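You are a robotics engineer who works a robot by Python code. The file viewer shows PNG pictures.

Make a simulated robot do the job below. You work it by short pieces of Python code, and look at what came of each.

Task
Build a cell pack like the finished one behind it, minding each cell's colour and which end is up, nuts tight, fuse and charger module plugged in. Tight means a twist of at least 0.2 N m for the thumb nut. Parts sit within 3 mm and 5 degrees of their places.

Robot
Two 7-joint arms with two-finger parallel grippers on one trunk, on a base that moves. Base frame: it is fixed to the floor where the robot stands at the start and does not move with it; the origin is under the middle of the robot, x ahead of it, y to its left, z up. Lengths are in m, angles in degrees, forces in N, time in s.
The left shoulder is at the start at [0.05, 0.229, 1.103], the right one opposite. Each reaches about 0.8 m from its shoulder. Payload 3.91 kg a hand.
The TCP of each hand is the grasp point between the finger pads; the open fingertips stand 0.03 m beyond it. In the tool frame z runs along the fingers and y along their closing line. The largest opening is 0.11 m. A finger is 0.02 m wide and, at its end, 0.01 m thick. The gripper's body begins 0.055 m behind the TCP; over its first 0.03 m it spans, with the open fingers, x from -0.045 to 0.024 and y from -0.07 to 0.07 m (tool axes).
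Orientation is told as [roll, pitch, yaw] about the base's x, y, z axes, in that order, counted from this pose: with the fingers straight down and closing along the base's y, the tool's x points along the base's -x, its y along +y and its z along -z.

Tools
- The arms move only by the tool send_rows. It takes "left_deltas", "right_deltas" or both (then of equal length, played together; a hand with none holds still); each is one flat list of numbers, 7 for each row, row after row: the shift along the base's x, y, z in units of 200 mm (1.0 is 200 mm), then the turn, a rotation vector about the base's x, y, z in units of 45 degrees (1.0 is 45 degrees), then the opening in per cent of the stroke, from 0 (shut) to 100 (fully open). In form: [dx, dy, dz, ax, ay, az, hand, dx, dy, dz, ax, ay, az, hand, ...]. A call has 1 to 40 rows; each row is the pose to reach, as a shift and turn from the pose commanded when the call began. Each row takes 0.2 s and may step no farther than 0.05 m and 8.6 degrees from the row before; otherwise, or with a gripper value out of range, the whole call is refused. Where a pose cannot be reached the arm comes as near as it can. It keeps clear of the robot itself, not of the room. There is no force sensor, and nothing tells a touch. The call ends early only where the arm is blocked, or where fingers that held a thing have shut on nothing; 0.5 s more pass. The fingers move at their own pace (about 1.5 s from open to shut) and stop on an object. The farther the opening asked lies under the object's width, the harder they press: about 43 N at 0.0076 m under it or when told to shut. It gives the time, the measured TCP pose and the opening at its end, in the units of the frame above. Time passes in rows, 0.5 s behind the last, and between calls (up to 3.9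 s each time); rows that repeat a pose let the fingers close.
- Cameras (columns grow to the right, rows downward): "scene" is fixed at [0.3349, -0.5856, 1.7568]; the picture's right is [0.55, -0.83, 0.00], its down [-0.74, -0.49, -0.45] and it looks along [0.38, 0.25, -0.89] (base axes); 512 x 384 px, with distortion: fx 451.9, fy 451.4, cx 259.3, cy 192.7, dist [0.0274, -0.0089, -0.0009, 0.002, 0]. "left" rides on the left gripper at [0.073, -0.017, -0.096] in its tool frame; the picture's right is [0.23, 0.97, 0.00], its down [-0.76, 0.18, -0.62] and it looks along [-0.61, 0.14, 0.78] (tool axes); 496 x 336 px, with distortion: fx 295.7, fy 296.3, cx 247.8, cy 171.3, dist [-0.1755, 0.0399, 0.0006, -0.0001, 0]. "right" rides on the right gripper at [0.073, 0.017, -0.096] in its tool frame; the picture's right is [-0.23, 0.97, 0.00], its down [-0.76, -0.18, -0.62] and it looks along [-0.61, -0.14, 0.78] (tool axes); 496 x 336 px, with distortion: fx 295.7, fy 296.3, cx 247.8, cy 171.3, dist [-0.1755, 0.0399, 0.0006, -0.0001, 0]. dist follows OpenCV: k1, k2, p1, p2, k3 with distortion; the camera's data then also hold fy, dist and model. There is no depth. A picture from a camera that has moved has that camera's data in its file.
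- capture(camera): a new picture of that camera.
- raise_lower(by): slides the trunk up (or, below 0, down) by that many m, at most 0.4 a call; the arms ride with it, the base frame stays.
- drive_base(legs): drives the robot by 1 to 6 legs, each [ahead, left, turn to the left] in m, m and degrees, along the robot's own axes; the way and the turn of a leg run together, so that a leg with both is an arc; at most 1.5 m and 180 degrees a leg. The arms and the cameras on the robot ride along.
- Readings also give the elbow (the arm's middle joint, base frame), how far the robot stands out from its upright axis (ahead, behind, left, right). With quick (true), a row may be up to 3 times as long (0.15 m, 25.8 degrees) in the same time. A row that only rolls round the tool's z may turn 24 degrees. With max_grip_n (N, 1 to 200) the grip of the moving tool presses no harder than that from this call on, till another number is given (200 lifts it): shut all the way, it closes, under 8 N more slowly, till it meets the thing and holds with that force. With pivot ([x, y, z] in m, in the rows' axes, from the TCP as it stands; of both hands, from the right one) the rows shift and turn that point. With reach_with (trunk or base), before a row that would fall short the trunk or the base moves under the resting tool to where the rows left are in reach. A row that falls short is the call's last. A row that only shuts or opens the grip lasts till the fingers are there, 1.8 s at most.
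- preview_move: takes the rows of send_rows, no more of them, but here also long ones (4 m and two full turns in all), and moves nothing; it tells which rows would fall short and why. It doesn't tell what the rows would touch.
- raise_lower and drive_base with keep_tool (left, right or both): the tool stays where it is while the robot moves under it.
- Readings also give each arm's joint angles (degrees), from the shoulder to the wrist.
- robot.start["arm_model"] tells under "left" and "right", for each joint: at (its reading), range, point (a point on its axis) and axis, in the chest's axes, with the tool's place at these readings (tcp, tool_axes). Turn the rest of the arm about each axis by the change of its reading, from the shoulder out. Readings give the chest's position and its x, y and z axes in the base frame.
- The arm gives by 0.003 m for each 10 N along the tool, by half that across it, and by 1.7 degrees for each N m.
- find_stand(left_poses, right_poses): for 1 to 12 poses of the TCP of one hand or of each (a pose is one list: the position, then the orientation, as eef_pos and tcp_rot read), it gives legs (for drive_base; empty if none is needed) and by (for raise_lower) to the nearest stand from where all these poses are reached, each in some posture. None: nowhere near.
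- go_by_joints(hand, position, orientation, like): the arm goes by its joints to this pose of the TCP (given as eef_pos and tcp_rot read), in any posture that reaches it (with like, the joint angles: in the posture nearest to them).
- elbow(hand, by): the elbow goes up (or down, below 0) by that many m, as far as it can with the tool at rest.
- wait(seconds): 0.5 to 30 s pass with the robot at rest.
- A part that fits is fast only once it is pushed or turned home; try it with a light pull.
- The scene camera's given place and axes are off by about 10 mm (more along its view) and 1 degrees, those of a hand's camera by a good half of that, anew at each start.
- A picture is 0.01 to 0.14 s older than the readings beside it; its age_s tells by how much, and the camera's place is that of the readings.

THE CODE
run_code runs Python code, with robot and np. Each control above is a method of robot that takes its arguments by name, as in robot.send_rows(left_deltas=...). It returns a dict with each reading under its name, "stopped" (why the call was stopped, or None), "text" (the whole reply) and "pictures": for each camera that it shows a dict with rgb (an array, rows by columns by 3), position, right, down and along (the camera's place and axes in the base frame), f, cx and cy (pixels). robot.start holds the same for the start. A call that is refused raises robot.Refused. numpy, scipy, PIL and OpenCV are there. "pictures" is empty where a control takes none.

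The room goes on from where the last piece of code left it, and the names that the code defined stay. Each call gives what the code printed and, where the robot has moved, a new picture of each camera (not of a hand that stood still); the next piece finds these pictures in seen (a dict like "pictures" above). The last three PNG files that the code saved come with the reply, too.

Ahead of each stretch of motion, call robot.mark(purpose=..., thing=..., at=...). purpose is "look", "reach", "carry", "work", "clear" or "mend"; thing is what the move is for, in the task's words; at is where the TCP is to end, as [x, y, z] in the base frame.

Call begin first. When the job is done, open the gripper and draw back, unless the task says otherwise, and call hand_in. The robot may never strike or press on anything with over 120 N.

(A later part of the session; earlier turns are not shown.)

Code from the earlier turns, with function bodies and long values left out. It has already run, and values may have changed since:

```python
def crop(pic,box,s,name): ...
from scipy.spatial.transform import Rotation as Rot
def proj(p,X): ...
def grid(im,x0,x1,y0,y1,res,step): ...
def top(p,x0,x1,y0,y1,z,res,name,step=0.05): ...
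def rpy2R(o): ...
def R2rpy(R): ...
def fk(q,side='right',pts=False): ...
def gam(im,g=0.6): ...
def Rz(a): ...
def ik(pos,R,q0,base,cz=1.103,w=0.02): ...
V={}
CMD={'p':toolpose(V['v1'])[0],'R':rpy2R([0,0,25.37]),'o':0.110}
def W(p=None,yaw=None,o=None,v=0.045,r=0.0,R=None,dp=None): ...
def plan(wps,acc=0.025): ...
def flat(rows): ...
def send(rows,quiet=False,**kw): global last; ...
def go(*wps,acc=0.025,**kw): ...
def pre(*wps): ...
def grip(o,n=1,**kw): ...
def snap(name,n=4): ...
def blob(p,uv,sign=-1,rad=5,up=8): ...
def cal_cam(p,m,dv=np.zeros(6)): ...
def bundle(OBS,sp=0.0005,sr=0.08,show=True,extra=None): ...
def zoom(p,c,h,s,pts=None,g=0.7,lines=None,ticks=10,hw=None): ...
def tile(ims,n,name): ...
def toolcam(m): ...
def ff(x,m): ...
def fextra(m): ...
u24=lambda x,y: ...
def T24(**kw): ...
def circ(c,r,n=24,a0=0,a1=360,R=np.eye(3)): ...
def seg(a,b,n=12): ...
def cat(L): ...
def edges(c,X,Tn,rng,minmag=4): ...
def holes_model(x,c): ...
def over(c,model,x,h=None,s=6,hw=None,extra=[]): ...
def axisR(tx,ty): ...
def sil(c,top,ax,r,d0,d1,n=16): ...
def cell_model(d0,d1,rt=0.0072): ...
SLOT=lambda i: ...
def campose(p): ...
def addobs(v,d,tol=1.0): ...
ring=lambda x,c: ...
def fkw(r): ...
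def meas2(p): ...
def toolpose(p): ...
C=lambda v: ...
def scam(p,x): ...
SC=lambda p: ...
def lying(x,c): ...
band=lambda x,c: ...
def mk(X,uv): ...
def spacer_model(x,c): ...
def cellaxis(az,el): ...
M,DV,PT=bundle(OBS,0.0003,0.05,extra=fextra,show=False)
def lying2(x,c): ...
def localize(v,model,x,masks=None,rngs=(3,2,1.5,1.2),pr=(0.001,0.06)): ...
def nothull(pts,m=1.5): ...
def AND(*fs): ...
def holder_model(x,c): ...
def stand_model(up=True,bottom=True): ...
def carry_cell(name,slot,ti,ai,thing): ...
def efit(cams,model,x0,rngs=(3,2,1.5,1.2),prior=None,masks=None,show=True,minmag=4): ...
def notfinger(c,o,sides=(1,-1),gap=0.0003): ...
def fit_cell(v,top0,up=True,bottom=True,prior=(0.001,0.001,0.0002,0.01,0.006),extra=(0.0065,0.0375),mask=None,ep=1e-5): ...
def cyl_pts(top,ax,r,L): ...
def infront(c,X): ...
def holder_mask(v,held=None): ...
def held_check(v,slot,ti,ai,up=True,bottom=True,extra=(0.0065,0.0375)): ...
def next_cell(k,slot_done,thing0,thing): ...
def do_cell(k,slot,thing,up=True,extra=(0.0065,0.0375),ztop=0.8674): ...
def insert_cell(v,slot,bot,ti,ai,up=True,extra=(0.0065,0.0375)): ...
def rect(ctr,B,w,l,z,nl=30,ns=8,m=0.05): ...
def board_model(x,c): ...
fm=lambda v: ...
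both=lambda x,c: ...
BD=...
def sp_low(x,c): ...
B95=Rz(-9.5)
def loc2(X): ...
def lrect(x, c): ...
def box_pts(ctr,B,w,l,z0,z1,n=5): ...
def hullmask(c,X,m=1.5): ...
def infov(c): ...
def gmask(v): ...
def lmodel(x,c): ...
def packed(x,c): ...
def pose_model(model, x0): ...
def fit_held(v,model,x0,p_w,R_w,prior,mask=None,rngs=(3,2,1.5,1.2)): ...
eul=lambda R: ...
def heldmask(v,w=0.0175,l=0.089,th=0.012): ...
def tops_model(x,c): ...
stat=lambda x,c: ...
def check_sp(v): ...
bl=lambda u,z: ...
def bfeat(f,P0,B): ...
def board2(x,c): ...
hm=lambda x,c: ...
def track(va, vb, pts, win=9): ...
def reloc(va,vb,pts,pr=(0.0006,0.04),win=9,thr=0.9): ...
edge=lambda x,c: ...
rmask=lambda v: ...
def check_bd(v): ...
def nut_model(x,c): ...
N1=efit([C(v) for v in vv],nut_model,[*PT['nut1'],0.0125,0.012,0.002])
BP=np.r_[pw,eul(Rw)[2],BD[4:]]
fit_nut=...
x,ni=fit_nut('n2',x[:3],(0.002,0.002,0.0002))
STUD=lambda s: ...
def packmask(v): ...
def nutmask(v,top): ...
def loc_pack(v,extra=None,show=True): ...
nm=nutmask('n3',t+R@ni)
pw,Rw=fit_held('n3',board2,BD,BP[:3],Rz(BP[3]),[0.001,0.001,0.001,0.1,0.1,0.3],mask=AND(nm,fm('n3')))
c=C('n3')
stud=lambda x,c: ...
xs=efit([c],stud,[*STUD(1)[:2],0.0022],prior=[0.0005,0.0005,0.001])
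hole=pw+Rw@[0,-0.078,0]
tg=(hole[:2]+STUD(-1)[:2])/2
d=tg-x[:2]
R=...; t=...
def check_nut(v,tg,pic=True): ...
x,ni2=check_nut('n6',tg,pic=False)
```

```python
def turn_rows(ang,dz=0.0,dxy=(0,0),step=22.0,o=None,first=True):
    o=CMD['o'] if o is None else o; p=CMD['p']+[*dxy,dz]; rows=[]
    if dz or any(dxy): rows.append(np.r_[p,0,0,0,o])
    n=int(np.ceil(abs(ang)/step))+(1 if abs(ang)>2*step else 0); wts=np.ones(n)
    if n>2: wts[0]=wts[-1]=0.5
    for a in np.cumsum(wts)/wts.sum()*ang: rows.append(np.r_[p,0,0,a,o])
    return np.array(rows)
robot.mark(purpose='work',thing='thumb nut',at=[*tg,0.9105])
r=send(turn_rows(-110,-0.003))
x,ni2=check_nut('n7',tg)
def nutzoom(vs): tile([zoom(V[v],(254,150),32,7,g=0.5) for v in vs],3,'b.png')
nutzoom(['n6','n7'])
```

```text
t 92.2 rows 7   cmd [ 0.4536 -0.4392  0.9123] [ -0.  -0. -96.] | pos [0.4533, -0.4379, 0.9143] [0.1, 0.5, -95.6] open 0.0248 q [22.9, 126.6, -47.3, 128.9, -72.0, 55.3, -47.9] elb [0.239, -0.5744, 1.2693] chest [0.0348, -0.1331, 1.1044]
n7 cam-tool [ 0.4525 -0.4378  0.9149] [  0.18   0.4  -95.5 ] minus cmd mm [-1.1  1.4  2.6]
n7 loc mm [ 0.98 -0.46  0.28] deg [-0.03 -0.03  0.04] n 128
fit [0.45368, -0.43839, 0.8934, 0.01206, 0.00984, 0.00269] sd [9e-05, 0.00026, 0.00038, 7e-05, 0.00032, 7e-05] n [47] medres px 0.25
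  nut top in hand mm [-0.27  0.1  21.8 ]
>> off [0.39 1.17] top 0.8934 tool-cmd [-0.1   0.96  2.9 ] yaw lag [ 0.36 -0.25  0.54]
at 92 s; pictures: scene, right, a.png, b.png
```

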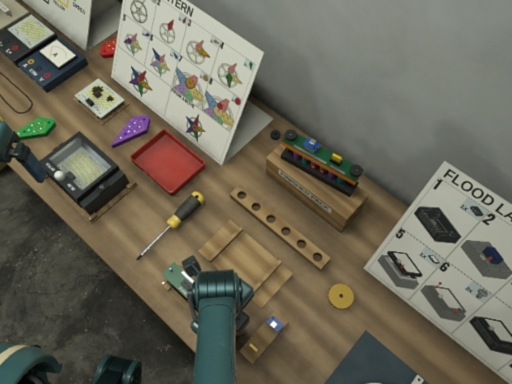

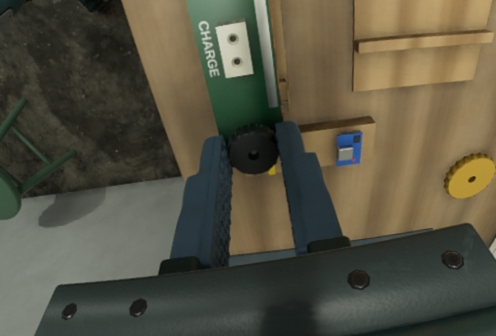

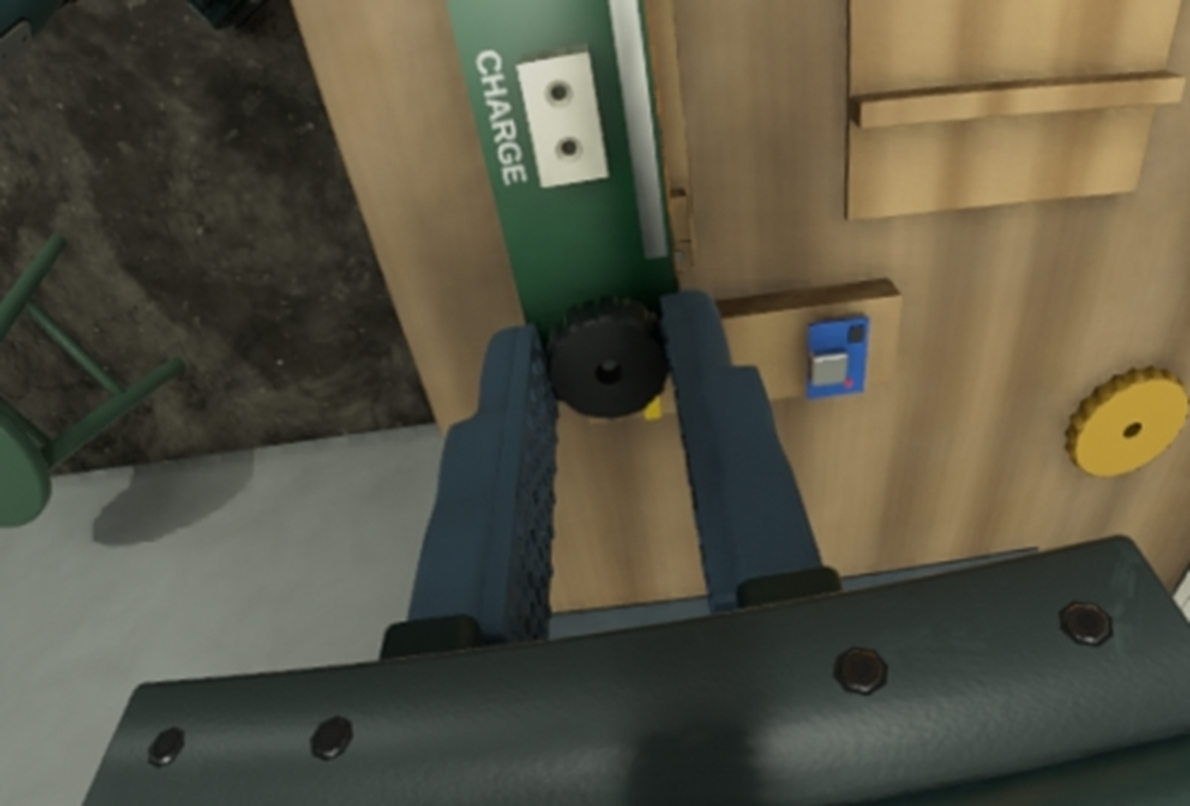

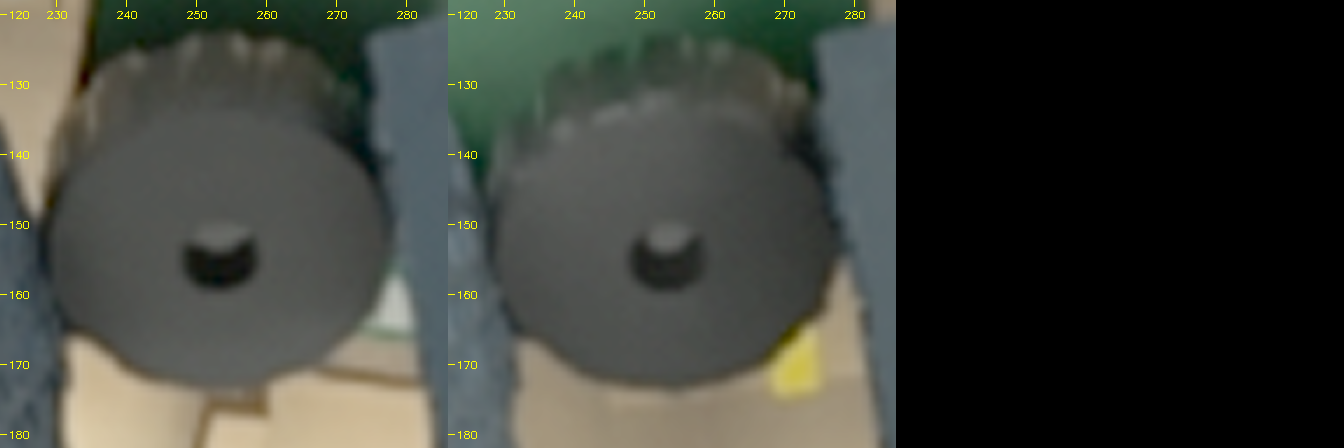

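```python
print(last.get("right joints allow a turn about the tool's z of"))
r=send(turn_rows(-212))
print(r['text'].split('\n')[-3:])
x,ni2=check_nut('n8',tg); nutzoom(['n6','n7','n8'])
```

```text
[240.0, -120.0]
t 94.7 rows 11   cmd [ 0.4536 -0.4392  0.9123] [-0.  0. 52.] | pos [0.4529, -0.4399, 0.9159] [0.1, 0.1, 52.2] open 0.0248 q [3.9, 139.4, -42.8, 128.7, -56.3, 38.9, 153.5] elb [0.2732, -0.514, 1.3334] chest [0.0348, -0.1334, 1.1043]
['stands out: [0.457, 0.295, 0.295, 0.517]', 'chest position: [0.0348, -0.1334, 1.1043]', 'chest axes: [[0.9031, 0.4295, 0.0005], [-0.4295, 0.9031, -0.0005], [-0.0006, 0.0003, 1.0]]']
n8 cam-tool [ 0.4536 -0.4397  0.915 ] [ 0.06  0.06 52.26] minus cmd mm [ 0.  -0.5  2.7]
n8 loc mm [-0.42 -0.01 -0.67] deg [-0.04  0.03  0.06] n 139
fit [0.45317, -0.43952, 0.89273, 0.01215, 0.00997, 0.00254] sd [0.0002, 0.00019, 0.00037, 7e-05, 0.00032, 0.00011] n [40] medres px 0.18
  nut top in hand mm [-0.2   0.14 21.59]
>> off [-0.13  0.04] top 0.8927 tool-cmd [-0.41 -0.54  2.02] yaw lag [-0.05  0.12  0.32]
at 95 s; pictures: scene, right, a.png, b.png
```

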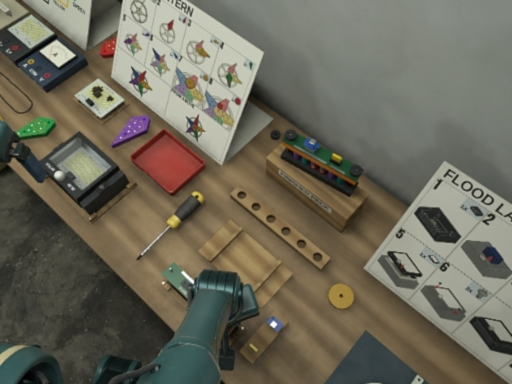

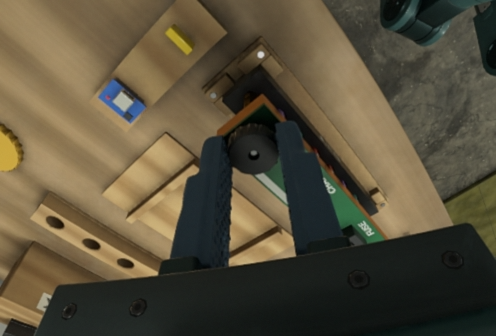

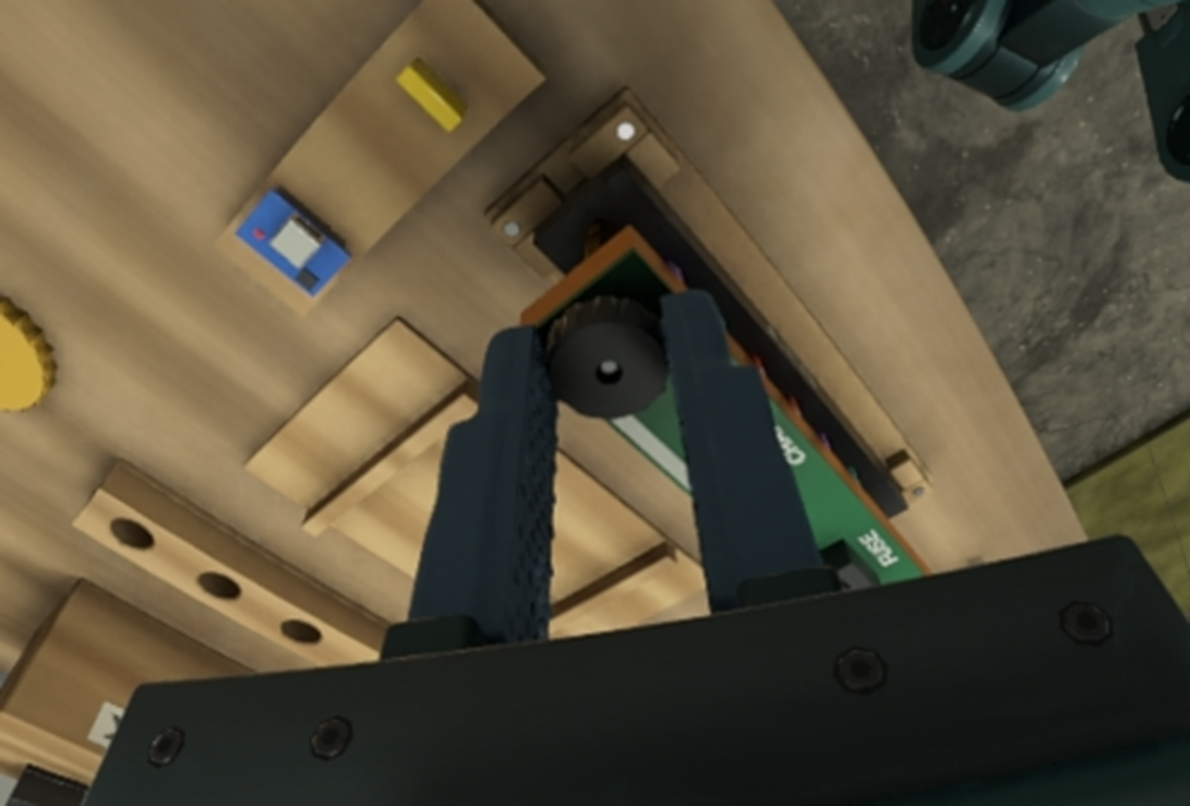

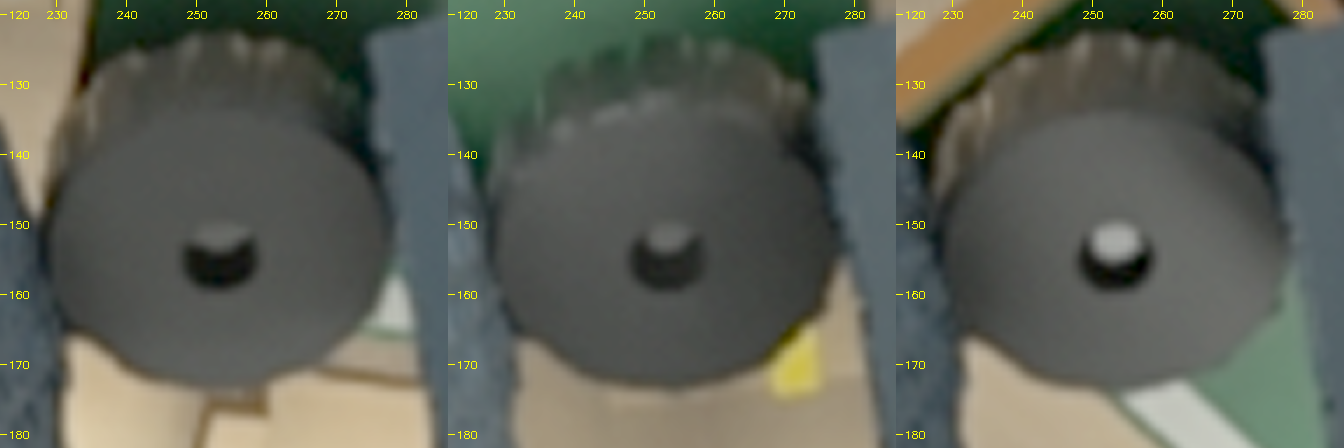

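```python
def rewind(ang,dz=0.0,o=0.034):
    grip(o,quiet=True)
    r=send(turn_rows(ang,dz),quiet=True); 
    if r['stopped']: return r
    return grip(0.0)
def tiprow(v):
    g=V[v]['rgb'].astype(float).mean(2); return np.round(g[146:164,252:256].mean(1)).astype(int)
r=rewind(318,0.0015)
x,ni=check_nut('n9',tg,pic=False)
if not r['stopped']:
    r=send(turn_rows(-160,-0.001))
    x,ni2=check_nut('n10',tg); nutzoom(['n8','n9','n10'])
```

```text
t 100.3 rows 1   cmd [ 0.4536 -0.4392  0.9138] [-0.  0. 10.] | pos [0.4533, -0.4405, 0.9141] [0.4, 0.0, 10.1] open 0.0244 q [40.0, 119.3, -55.7, 128.8, -78.9, 67.3, -150.3] elb [0.2262, -0.6044, 1.2143] chest [0.0357, -0.1331, 1.1031]
n9 cam-tool [ 0.4536 -0.4394  0.9138] [ 0.38  0.02 10.15] minus cmd mm [-0.  -0.2 -0. ]
n9 loc mm [-0.22 -0.07 -0.42] deg [-0.09 -0.02  0.  ] n 211
fit [0.45351, -0.4394, 0.89196, 0.01214, 0.00995, 0.00267] sd [0.00026, 6e-05, 0.00037, 7e-05, 0.00028, 8e-05] n [45] medres px 0.2
  nut top in hand mm [-0.18 -0.09 21.38]
>> off [0.22 0.15] top 0.892 tool-cmd [-0.27 -0.24 -0.45] yaw lag [0.28 0.06 0.16]
t 102.6 rows 10   cmd [ 0.4536 -0.4392  0.9128] [   0.    0. -150.] | pos [0.4538, -0.4399, 0.9136] [0.1, 0.4, -149.6] open 0.0244 q [27.8, 124.1, -49.3, 129.1, -74.9, 59.1, 7.9] elb [0.2348, -0.588, 1.2505] chest [0.0358, -0.1333, 1.1028]
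n10 cam-tool [ 0.4534 -0.4392  0.913 ] [   0.11    0.41 -149.55] minus cmd mm [-0.2  0.1  0.2]
n10 loc mm [0.42 0.18 0.21] deg [-0.04  0.02  0.01] n 194
fit [0.45393, -0.43911, 0.89187, 0.01219, 0.00988, 0.00259] sd [0.00025, 0.00011, 0.00038, 7e-05, 0.00032, 9e-05] n [44] medres px 0.24
  nut top in hand mm [-0.1   0.14 21.31]
>> off [0.63 0.44] top 0.8919 tool-cmd [0.18 0.23 0.38] yaw lag [ 0.07 -0.38  0.46]
at 103 s; pictures: scene, right, a.png, b.png
```

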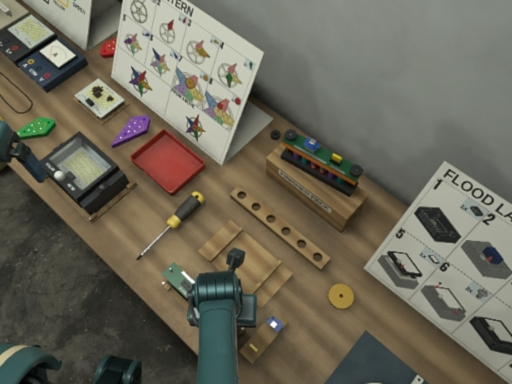

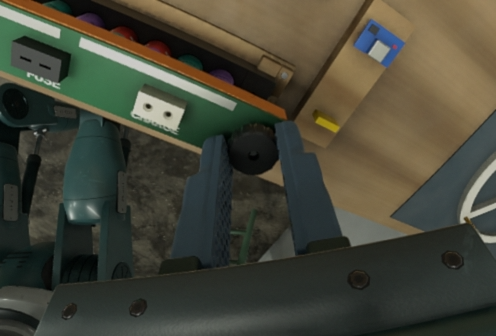

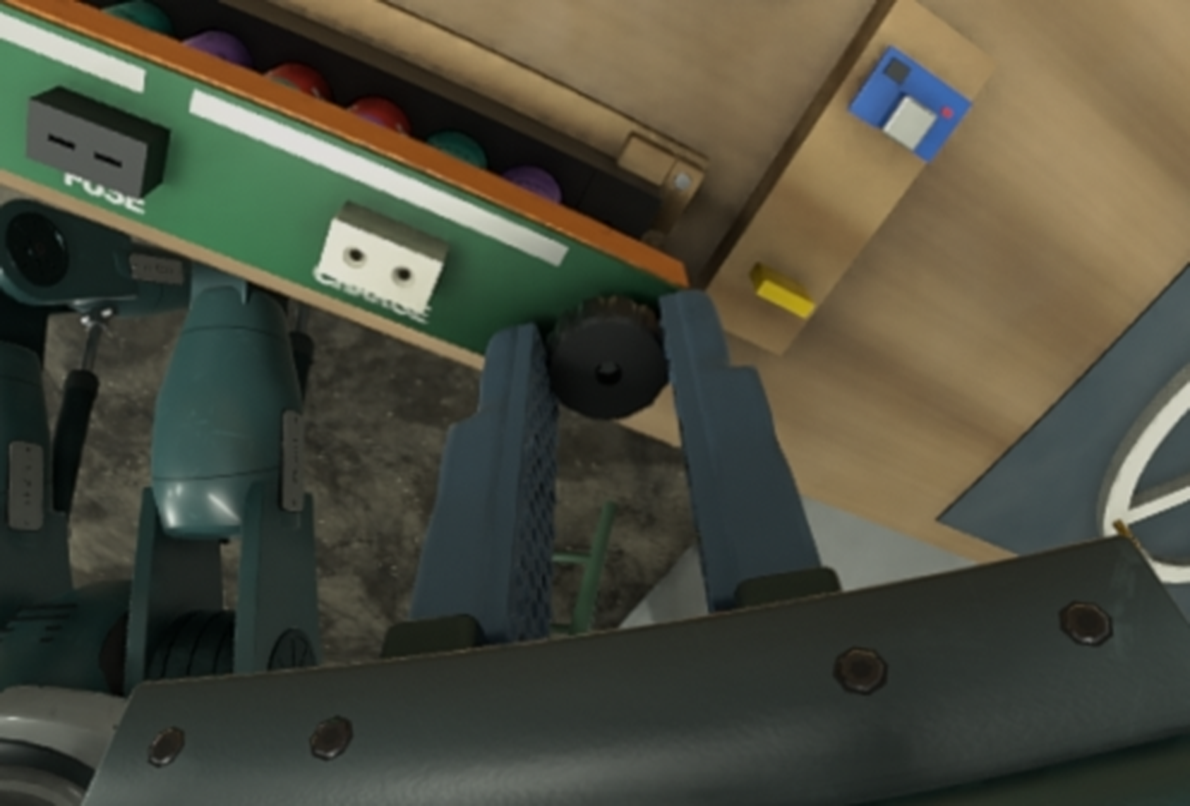

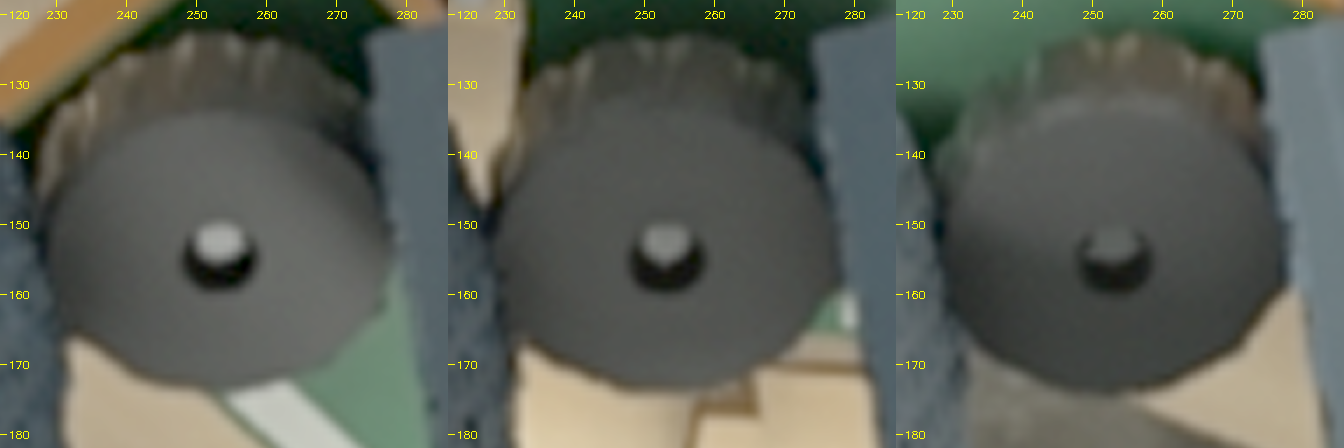

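```python
r=send(turn_rows(-170,-0.001))
x,ni2=check_nut('n11',tg,pic=False)
lag=lambda v:Rot.from_matrix(C(v)['tool'][1]@V[v]['cmd'][1].T).as_rotvec(degrees=True)[2]
if not r['stopped'] and lag('n11')<0.7:
    r=rewind(335,0.0)
    x,ni=check_nut('n12',tg,pic=False)
    if not r['stopped']:
        r=send(turn_rows(-335,-0.001))
        x,ni2=check_nut('n13',tg); nutzoom(['n11','n12','n13'])
```

```text
t 104.9 rows 10   cmd [ 0.4536 -0.4392  0.9118] [-0.  0. 40.] | pos [0.4516, -0.44, 0.9123] [-0.2, 0.1, 40.0] open 0.0244 q [3.8, 139.4, -42.8, 129.0, -57.1, 38.5, 166.5] elb [0.2741, -0.5119, 1.3303] chest [0.0355, -0.1344, 1.1032]
n11 cam-tool [ 0.4529 -0.4391  0.9121] [-0.2  -0.   40.03] minus cmd mm [-0.7  0.1  0.3]
n11 loc mm [ 0.45 -0.04  0.38] deg [-0.03  0.    0.13] n 164
fit [0.45356, -0.4391, 0.8912, 0.0121, 0.01014, 0.00266] sd [0.00023, 0.00015, 0.00037, 7e-05, 0.00029, 9e-05] n [43] medres px 0.19
  nut top in hand mm [-0.2  -0.01 21.28]
>> off [0.27 0.46] top 0.8912 tool-cmd [-0.26  0.06  0.68] yaw lag [-0.19 -0.13  0.15]
t 110.4 rows 1   cmd [ 0.4536 -0.4392  0.9118] [-0.  0. 15.] | pos [0.4534, -0.4398, 0.9123] [0.1, 0.2, 15.0] open 0.0244 q [40.6, 118.5, -56.2, 128.7, -79.6, 68.0, -154.6] elb [0.2292, -0.6063, 1.2104] chest [0.0358, -0.1334, 1.1024]
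n12 cam-tool [ 0.4533 -0.4394  0.9112] [ 0.16  0.23 14.98] minus cmd mm [-0.3 -0.2 -0.6]
n12 loc mm [ 0.35  0.14 -0.39] deg [-0.05 -0.06  0.05] n 224
fit [0.45373, -0.43935, 0.89089, 0.01228, 0.00967, 0.00248] sd [0.00026, 7e-05, 0.00037, 7e-05, 0.00031, 0.00011] n [41] medres px 0.21
  nut top in hand mm [-0.12 -0.17 19.92]
>> off [0.44 0.21] top 0.8909 tool-cmd [ 0.04 -0.02 -0.98] yaw lag [0.04 0.21 0.03]
t 114.4 rows 18   cmd [ 0.4536 -0.4392  0.9108] [-0.  0. 40.] | pos [0.4532, -0.4398, 0.9102] [-0.1, 0.0, 40.0] open 0.0244 q [5.1, 137.8, -42.9, 129.0, -59.3, 39.8, 168.2] elb [0.2684, -0.5214, 1.3241] chest [0.036, -0.1339, 1.1035]
n13 cam-tool [ 0.4529 -0.439   0.9102] [-0.07 -0.02 40.06] minus cmd mm [-0.7  0.2 -0.6]
n13 loc mm [ 0.51 -0.11 -0.2 ] deg [-0.02  0.03  0.07] n 159
fit [0.45356, -0.43901, 0.89039, 0.01211, 0.01013, 0.00222] sd [0.00023, 0.00015, 0.00037, 8e-05, 0.00033, 0.00012] n [40] medres px 0.26
  nut top in hand mm [-0.19  0.04 19.6 ]
>> off [0.27 0.55] top 0.8904 tool-cmd [-0.18  0.06 -0.8 ] yaw lag [-0.06 -0.03  0.12]
at 114 s; pictures: scene, right, a.png, b.png
```

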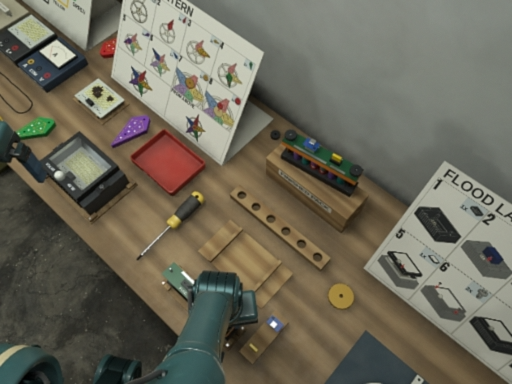

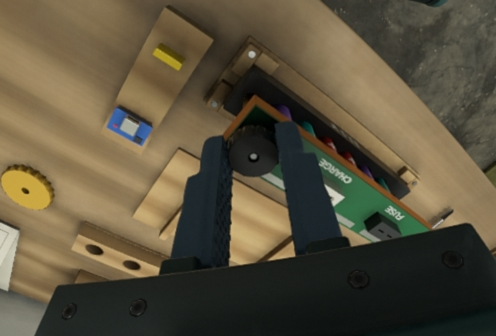

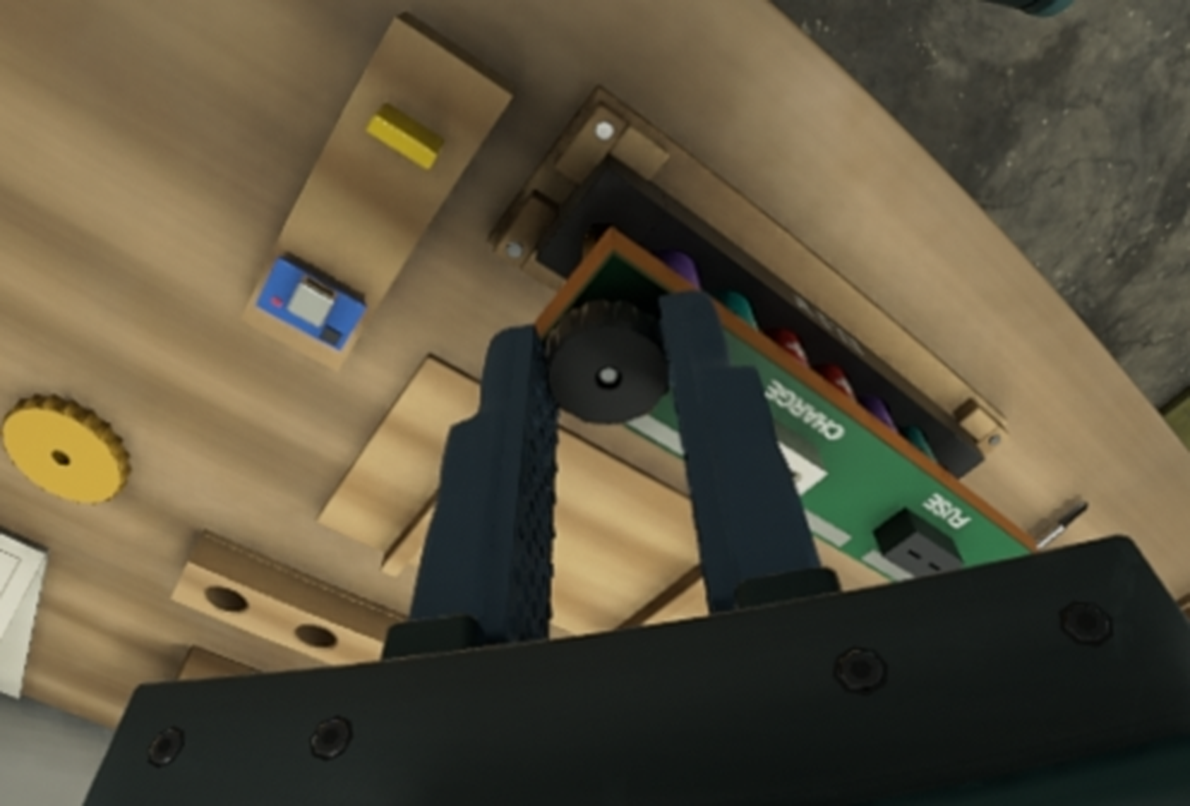

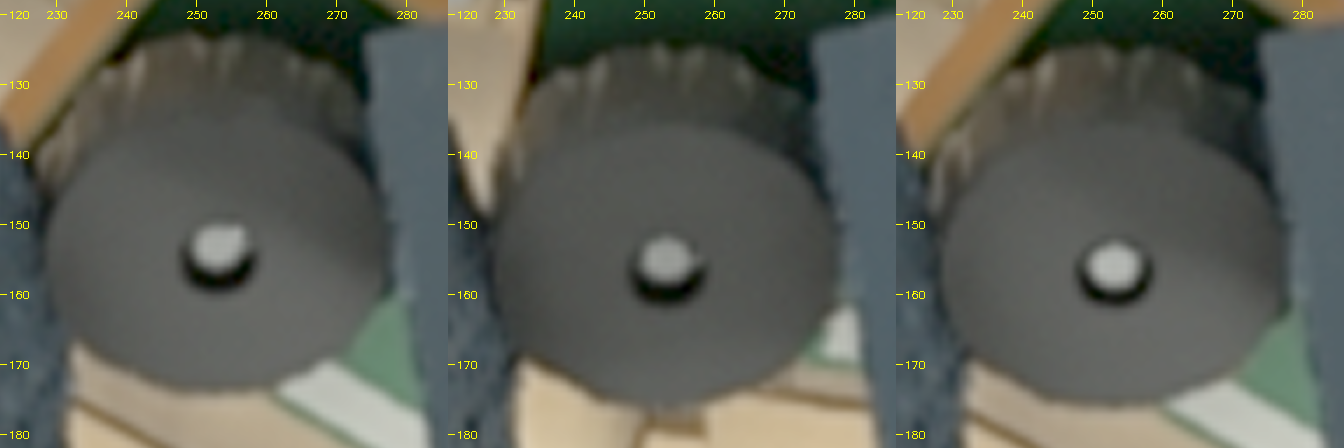

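```python
r=rewind(335,0.0008)
x,ni=check_nut('n14',tg,pic=False)
r=send(turn_rows(-175,-0.0008))
x,ni2=check_nut('n15',tg); vs_=['n14','n15']
if not r['stopped'] and lag('n15')<0.75:
    r=send(turn_rows(-160))
    x,ni2=check_nut('n16',tg); vs_.append('n16')
nutzoom(vs_)
```

```text
t 119.6 rows 1   cmd [ 0.4536 -0.4392  0.9116] [-0.  0. 15.] | pos [0.4529, -0.4403, 0.911] [0.3, 0.1, 15.0] open 0.0249 q [41.3, 118.3, -57.0, 128.7, -79.9, 68.0, -154.6] elb [0.2296, -0.6062, 1.2131] chest [0.0359, -0.1337, 1.104]
n14 cam-tool [ 0.4529 -0.4395  0.9108] [ 0.31  0.16 14.96] minus cmd mm [-0.7 -0.3 -0.8]
n14 loc mm [0.64 0.2  0.17] deg [-0.03 -0.06  0.01] n 228
fit [0.45342, -0.43942, 0.89069, 0.01225, 0.00944, 0.00211] sd [0.00027, 8e-05, 0.00037, 8e-05, 0.00034, 0.00011] n [42] medres px 0.36
  nut top in hand mm [ 0.1  -0.15 20.27]
>> off [0.13 0.14] top 0.8907 tool-cmd [-0.07 -0.13 -0.64] yaw lag [ 0.23  0.17 -0.04]
t 122.1 rows 10   cmd [ 0.4536 -0.4392  0.9108] [  -0.    0. -160.] | pos [0.4546, -0.4392, 0.9101] [0.0, -0.2, -160.1] open 0.0248 q [28.2, 123.1, -49.6, 128.7, -75.5, 60.0, 18.9] elb [0.235, -0.5869, 1.2446] chest [0.0346, -0.1347, 1.1028]
n15 cam-tool [ 0.4538 -0.439   0.9103] [  -0.03   -0.11 -160.15] minus cmd mm [ 0.2  0.2 -0.5]
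n15 loc mm [ 0.24 -0.03  0.41] deg [-0.06 -0.07  0.04] n 190
fit [0.45419, -0.43906, 0.89041, 0.01222, 0.00944, 0.00169] sd [0.00026, 7e-05, 0.00037, 7e-05, 0.0003, 7e-05] n [50] medres px 0.26
  nut top in hand mm [ 0.18  0.07 20.26]
>> off [0.9 0.5] top 0.8904 tool-cmd [ 0.4   0.18 -0.13] yaw lag [-0.07  0.04 -0.11]
t 124.6 rows 9   cmd [ 0.4536 -0.4392  0.9108] [-0.  0. 40.] | pos [0.4534, -0.4394, 0.9107] [0.1, 0.1, 40.0] open 0.0247 q [7.0, 136.2, -43.1, 128.9, -61.4, 41.8, 169.7] elb [0.2646, -0.5279, 1.318] chest [0.0353, -0.1343, 1.1055]
n16 cam-tool [ 0.4532 -0.4392  0.9115] [ 0.04  0.06 40.07] minus cmd mm [-0.4  0.1  0.7]
n16 loc mm [ 0.49 -0.   -1.4 ] deg [-0.01  0.03 -0.01] n 164
fit [0.45358, -0.43913, 0.88985, 0.01214, 0.00991, 0.00171] sd [0.00023, 0.00014, 0.00037, 7e-05, 0.00027, 6e-05] n [48] medres px 0.19
  nut top in hand mm [ 0.06  0.1  20.2 ]
>> off [0.28 0.43] top 0.8898 tool-cmd [ 0.11  0.05 -0.75] yaw lag [-0.02  0.1   0.06]
at 125 s; pictures: scene, a.png, b.png
```

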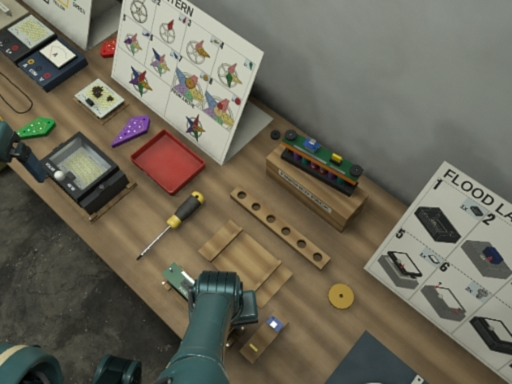

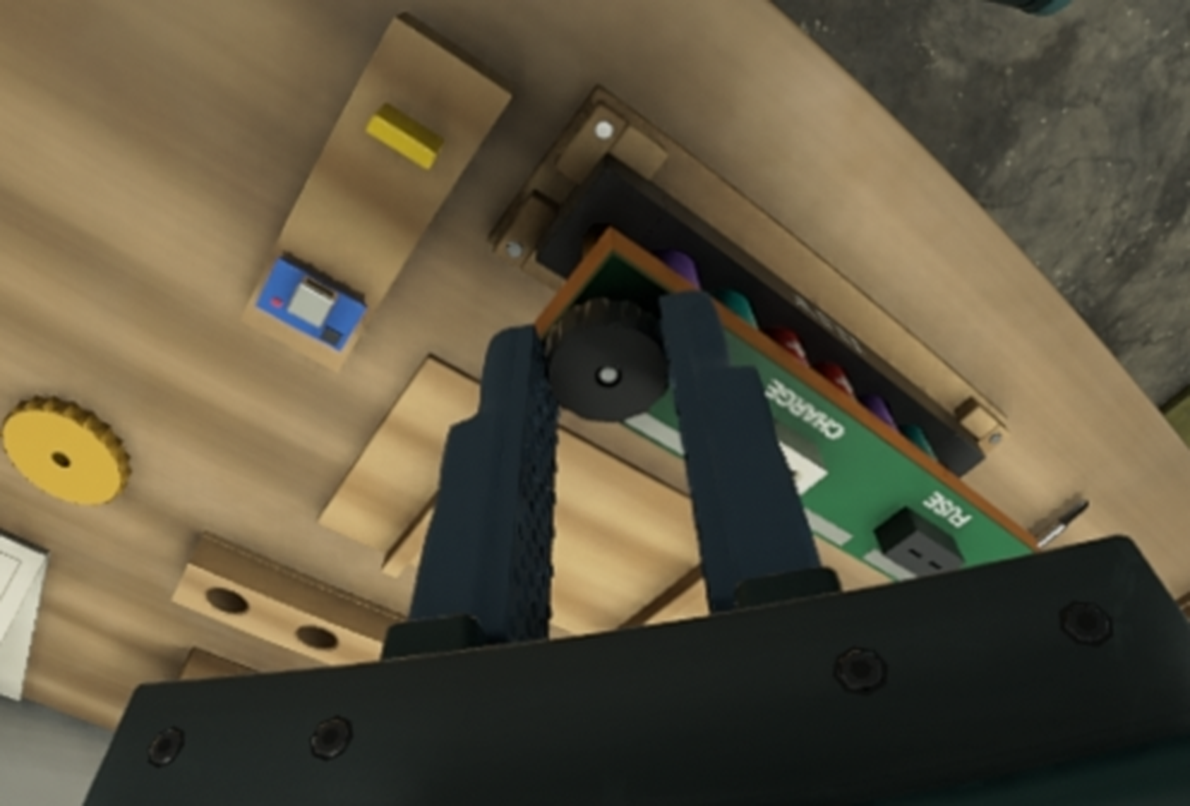

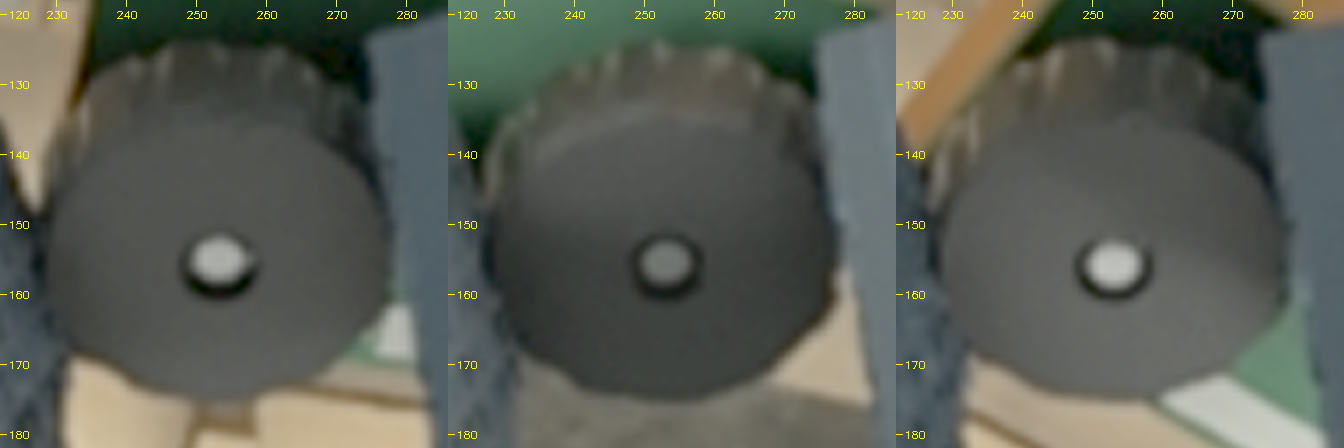

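```python
def nut_model(x,c):
    top=x[:3]; a=np.array([0,0,1.]); v=c['position']-top; v[2]=0; v/=np.linalg.norm(v); Rv=np.stack([v,np.cross(a,v),a],1)
    L=[circ(top,x[3],24,100,260,Rv),circ(top-a*x[4],x[3],20,-80,80,Rv)]
    if not 0.88<top[2]<0.8925: L+=[circ(top,x[5],12)]
    else: L+=[circ(top,x[3],12,120,240,Rv)]
    return cat(L)
r=rewind(335,0.0003)
x,ni=check_nut('n17',tg,pic=False)
r=send(turn_rows(-175,-0.0007))
x,ni2=check_nut('n18',tg); vs_=['n17','n18']
if not r['stopped'] and lag('n18')<0.55:
    r=send(turn_rows(-158))
    x,ni2=check_nut('n19',tg); vs_.append('n19')
nutzoom(vs_)
```

```text
t 131.0 rows 1   cmd [ 0.4536 -0.4392  0.9111] [-0.  0. 15.] | pos [0.4523, -0.4409, 0.9109] [0.0, 0.1, 15.1] open 0.0251 q [40.4, 118.6, -56.3, 128.9, -79.9, 67.6, -154.5] elb [0.2285, -0.6087, 1.2106] chest [0.0356, -0.1352, 1.1028]
n17 cam-tool [ 0.453  -0.4395  0.9105] [ 0.05  0.08 15.08] minus cmd mm [-0.6 -0.3 -0.6]
n17 loc mm [ 0.32  0.26 -0.08] deg [-0.04 -0.03  0.03] n 219
fit [0.45308, -0.43935, 0.89026, 0.01222, 0.0094, 0.00251] sd [0.00027, 6e-05, 0.00037, 7e-05, 0.00032, 0.0002] n [49] medres px 0.27
  nut top in hand mm [ 0.23 -0.06 20.17]
>> off [-0.21  0.21] top 0.8903 tool-cmd [-0.3  -0.02 -0.67] yaw lag [-0.01  0.06  0.11]
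t 133.4 rows 10   cmd [ 0.4536 -0.4392  0.9104] [   0.    0. -160.] | pos [0.4523, -0.441, 0.9104] [-0.1, 0.0, -159.7] open 0.0247 q [29.1, 122.9, -50.6, 129.0, -76.1, 59.9, 18.6] elb [0.2364, -0.5916, 1.2489] chest [0.0368, -0.1338, 1.1048]
n18 cam-tool [ 0.4522 -0.4393  0.9103] [  -0.14    0.09 -159.71] minus cmd mm [-1.4 -0.1 -0.1]
n18 loc mm [ 0.76 -0.15 -0.  ] deg [-0.05 -0.06  0.04] n 177
fit [0.45342, -0.43926, 0.88922, 0.01219, 0.01025, 0.00251] sd [0.00026, 7e-05, 0.00037, 7e-05, 0.00034, 0.0002] n [52] medres px 0.24
  nut top in hand mm [ 0.47  0.02 21.03]
>> off [0.12 0.29] top 0.8892 tool-cmd [-0.67 -0.24 -0.14] yaw lag [ 0.11 -0.09  0.33]
t 135.8 rows 9   cmd [ 0.4536 -0.4392  0.9104] [-0.  0. 42.] | pos [0.452, -0.4408, 0.9108] [0.3, 0.4, 42.3] open 0.0249 q [8.5, 134.7, -43.4, 128.7, -63.0, 43.7, 168.6] elb [0.2616, -0.535, 1.3111] chest [0.0368, -0.1336, 1.1047]
n19 cam-tool [ 0.4524 -0.4397  0.9105] [ 0.26  0.36 42.31] minus cmd mm [-1.2 -0.5  0.1]
n19 loc mm [ 0.6   0.06 -1.02] deg [0.   0.01 0.  ] n 157
fit [0.45267, -0.43937, 0.89059, 0.01208, 0.00927, 0.00251] sd [0.00023, 0.00015, 0.00037, 7e-05, 0.00033, 0.0002] n [49] medres px 0.21
  nut top in hand mm [-0.03  0.39 18.85]
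>> off [-0.63  0.18] top 0.8906 tool-cmd [-0.56 -0.45 -0.96] yaw lag [-0.05  0.45  0.31]
at 136 s; pictures: scene, a.png, b.png
```

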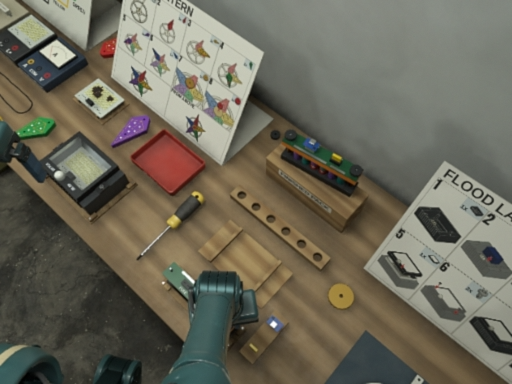

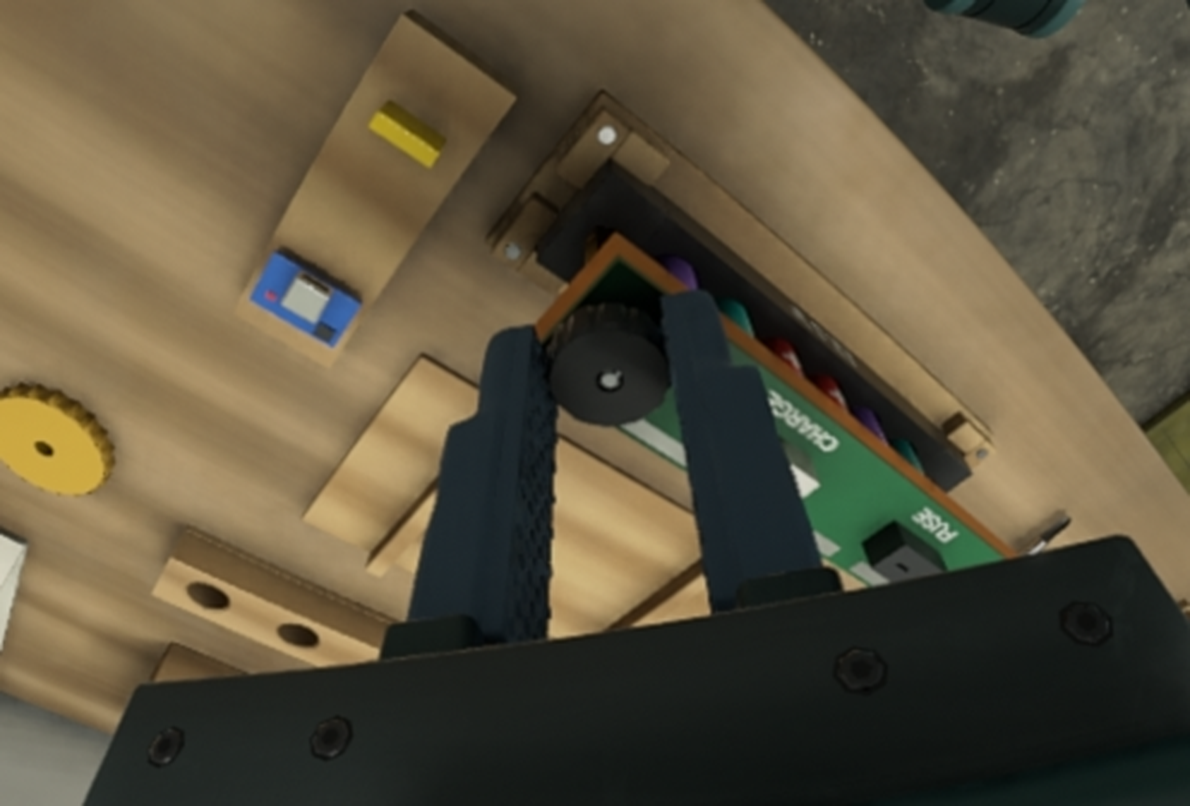

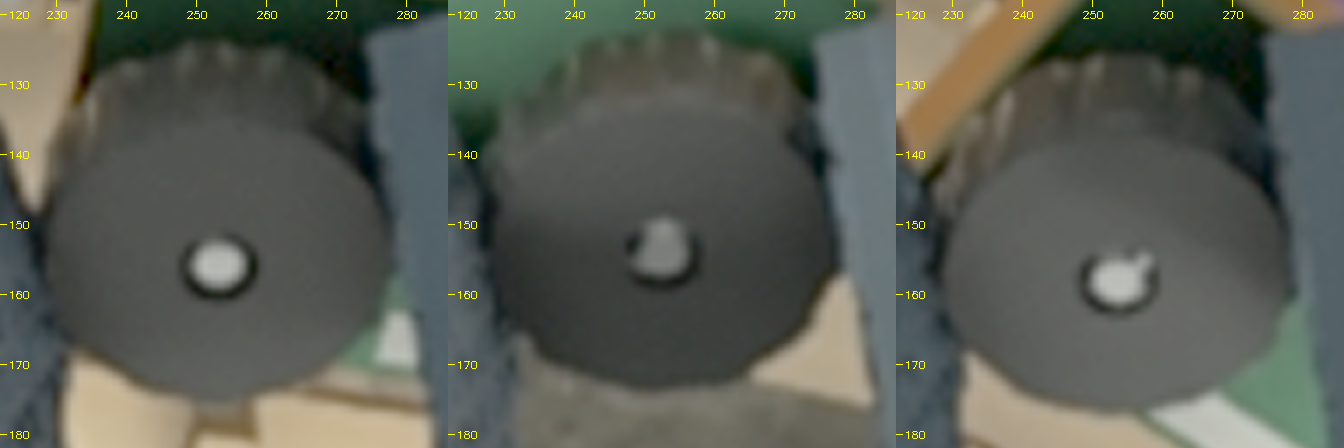

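```python
grip(0.034,quiet=True); snap('n20')
send(turn_rows(44,0.0),quiet=True)
grip(0.0,max_grip_n=40)
x,ni=check_nut('n21',tg,pic=False)
r=send(turn_rows(-10,step=5))
x,ni2=check_nut('n22',tg); nutzoom(['n20','n21','n22'])
print([ (v,V[v]['r']['right_joint angles'],V[v]['r']['right_opening']) for v in('n19','n20','n21','n22')])
```

```text
n20 cam-tool [ 0.4526 -0.4399  0.9103] [ 0.12 -0.2  42.31] minus cmd mm [-1.  -0.7 -0.1]
t 137.8 rows 1   cmd [ 0.4536 -0.4392  0.9104] [-0.  0. 86.] | pos [0.452, -0.4411, 0.9112] [-0.1, 0.2, 86.4] open 0.0242 q [16.4, 129.9, -45.4, 129.0, -69.2, 50.3, 128.7] elb [0.2488, -0.5578, 1.2868] chest [0.0364, -0.1342, 1.1027]
n21 cam-tool [ 0.4522 -0.4395  0.9102] [ 0.01  0.12 86.36] minus cmd mm [-1.4 -0.3 -0.2]
n21 loc mm [ 0.9  -0.32 -0.11] deg [ 0.04  0.04 -0.13] n 156
fit [0.45295, -0.44002, 0.89082, 0.01215, 0.00979, 0.00251] sd [9e-05, 0.00026, 0.00036, 8e-05, 0.00037, 0.0002] n [51] medres px 0.28
  nut top in hand mm [ 0.15  0.15 19.24]
>> off [-0.34 -0.47] top 0.8908 tool-cmd [-0.49 -0.65 -0.34] yaw lag [-0.08  0.06  0.23]
t 138.7 rows 2   cmd [ 0.4536 -0.4392  0.9104] [ 0.  0. 76.] | pos [0.4517, -0.4409, 0.9111] [0.0, 0.1, 76.8] open 0.0242 q [14.8, 131.0, -44.9, 129.1, -68.1, 48.9, 137.7] elb [0.2541, -0.558, 1.2927] chest [0.0364, -0.1343, 1.1027]
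n22 cam-tool [ 0.4518 -0.4396  0.9105] [ 0.04  0.11 76.77] minus cmd mm [-1.8 -0.4  0.1]
n22 loc mm [ 1.13 -0.19 -0.56] deg [ 0.03  0.03 -0.09] n 153
fit [0.45263, -0.43995, 0.8909, 0.01217, 0.00915, 0.00251] sd [0.00012, 0.00025, 0.00037, 8e-05, 0.00036, 0.0002] n [51] medres px 0.35
  nut top in hand mm [ 0.21  0.25 19.06]
>> off [-0.66 -0.39] top 0.8909 tool-cmd [-0.66 -0.58 -0.43] yaw lag [-0.07  0.1   0.67]
[('n19', [8.5, 134.7, -43.4, 128.7, -63.0, 43.7, 168.6], 0.0249), ('n20', [9.0, 134.8, -43.9, 128.9, -63.1, 43.2, 168.4], 0.0342), ('n21', [16.4, 129.9, -45.4, 129.0, -69.2, 50.3, 128.7], 0.0242), ('n22', [14.8, 131.0, -44.9, 129.1, -68.1, 48.9, 137.7], 0.0242)]
at 139 s; pictures: scene, right, a.png, b.png
```

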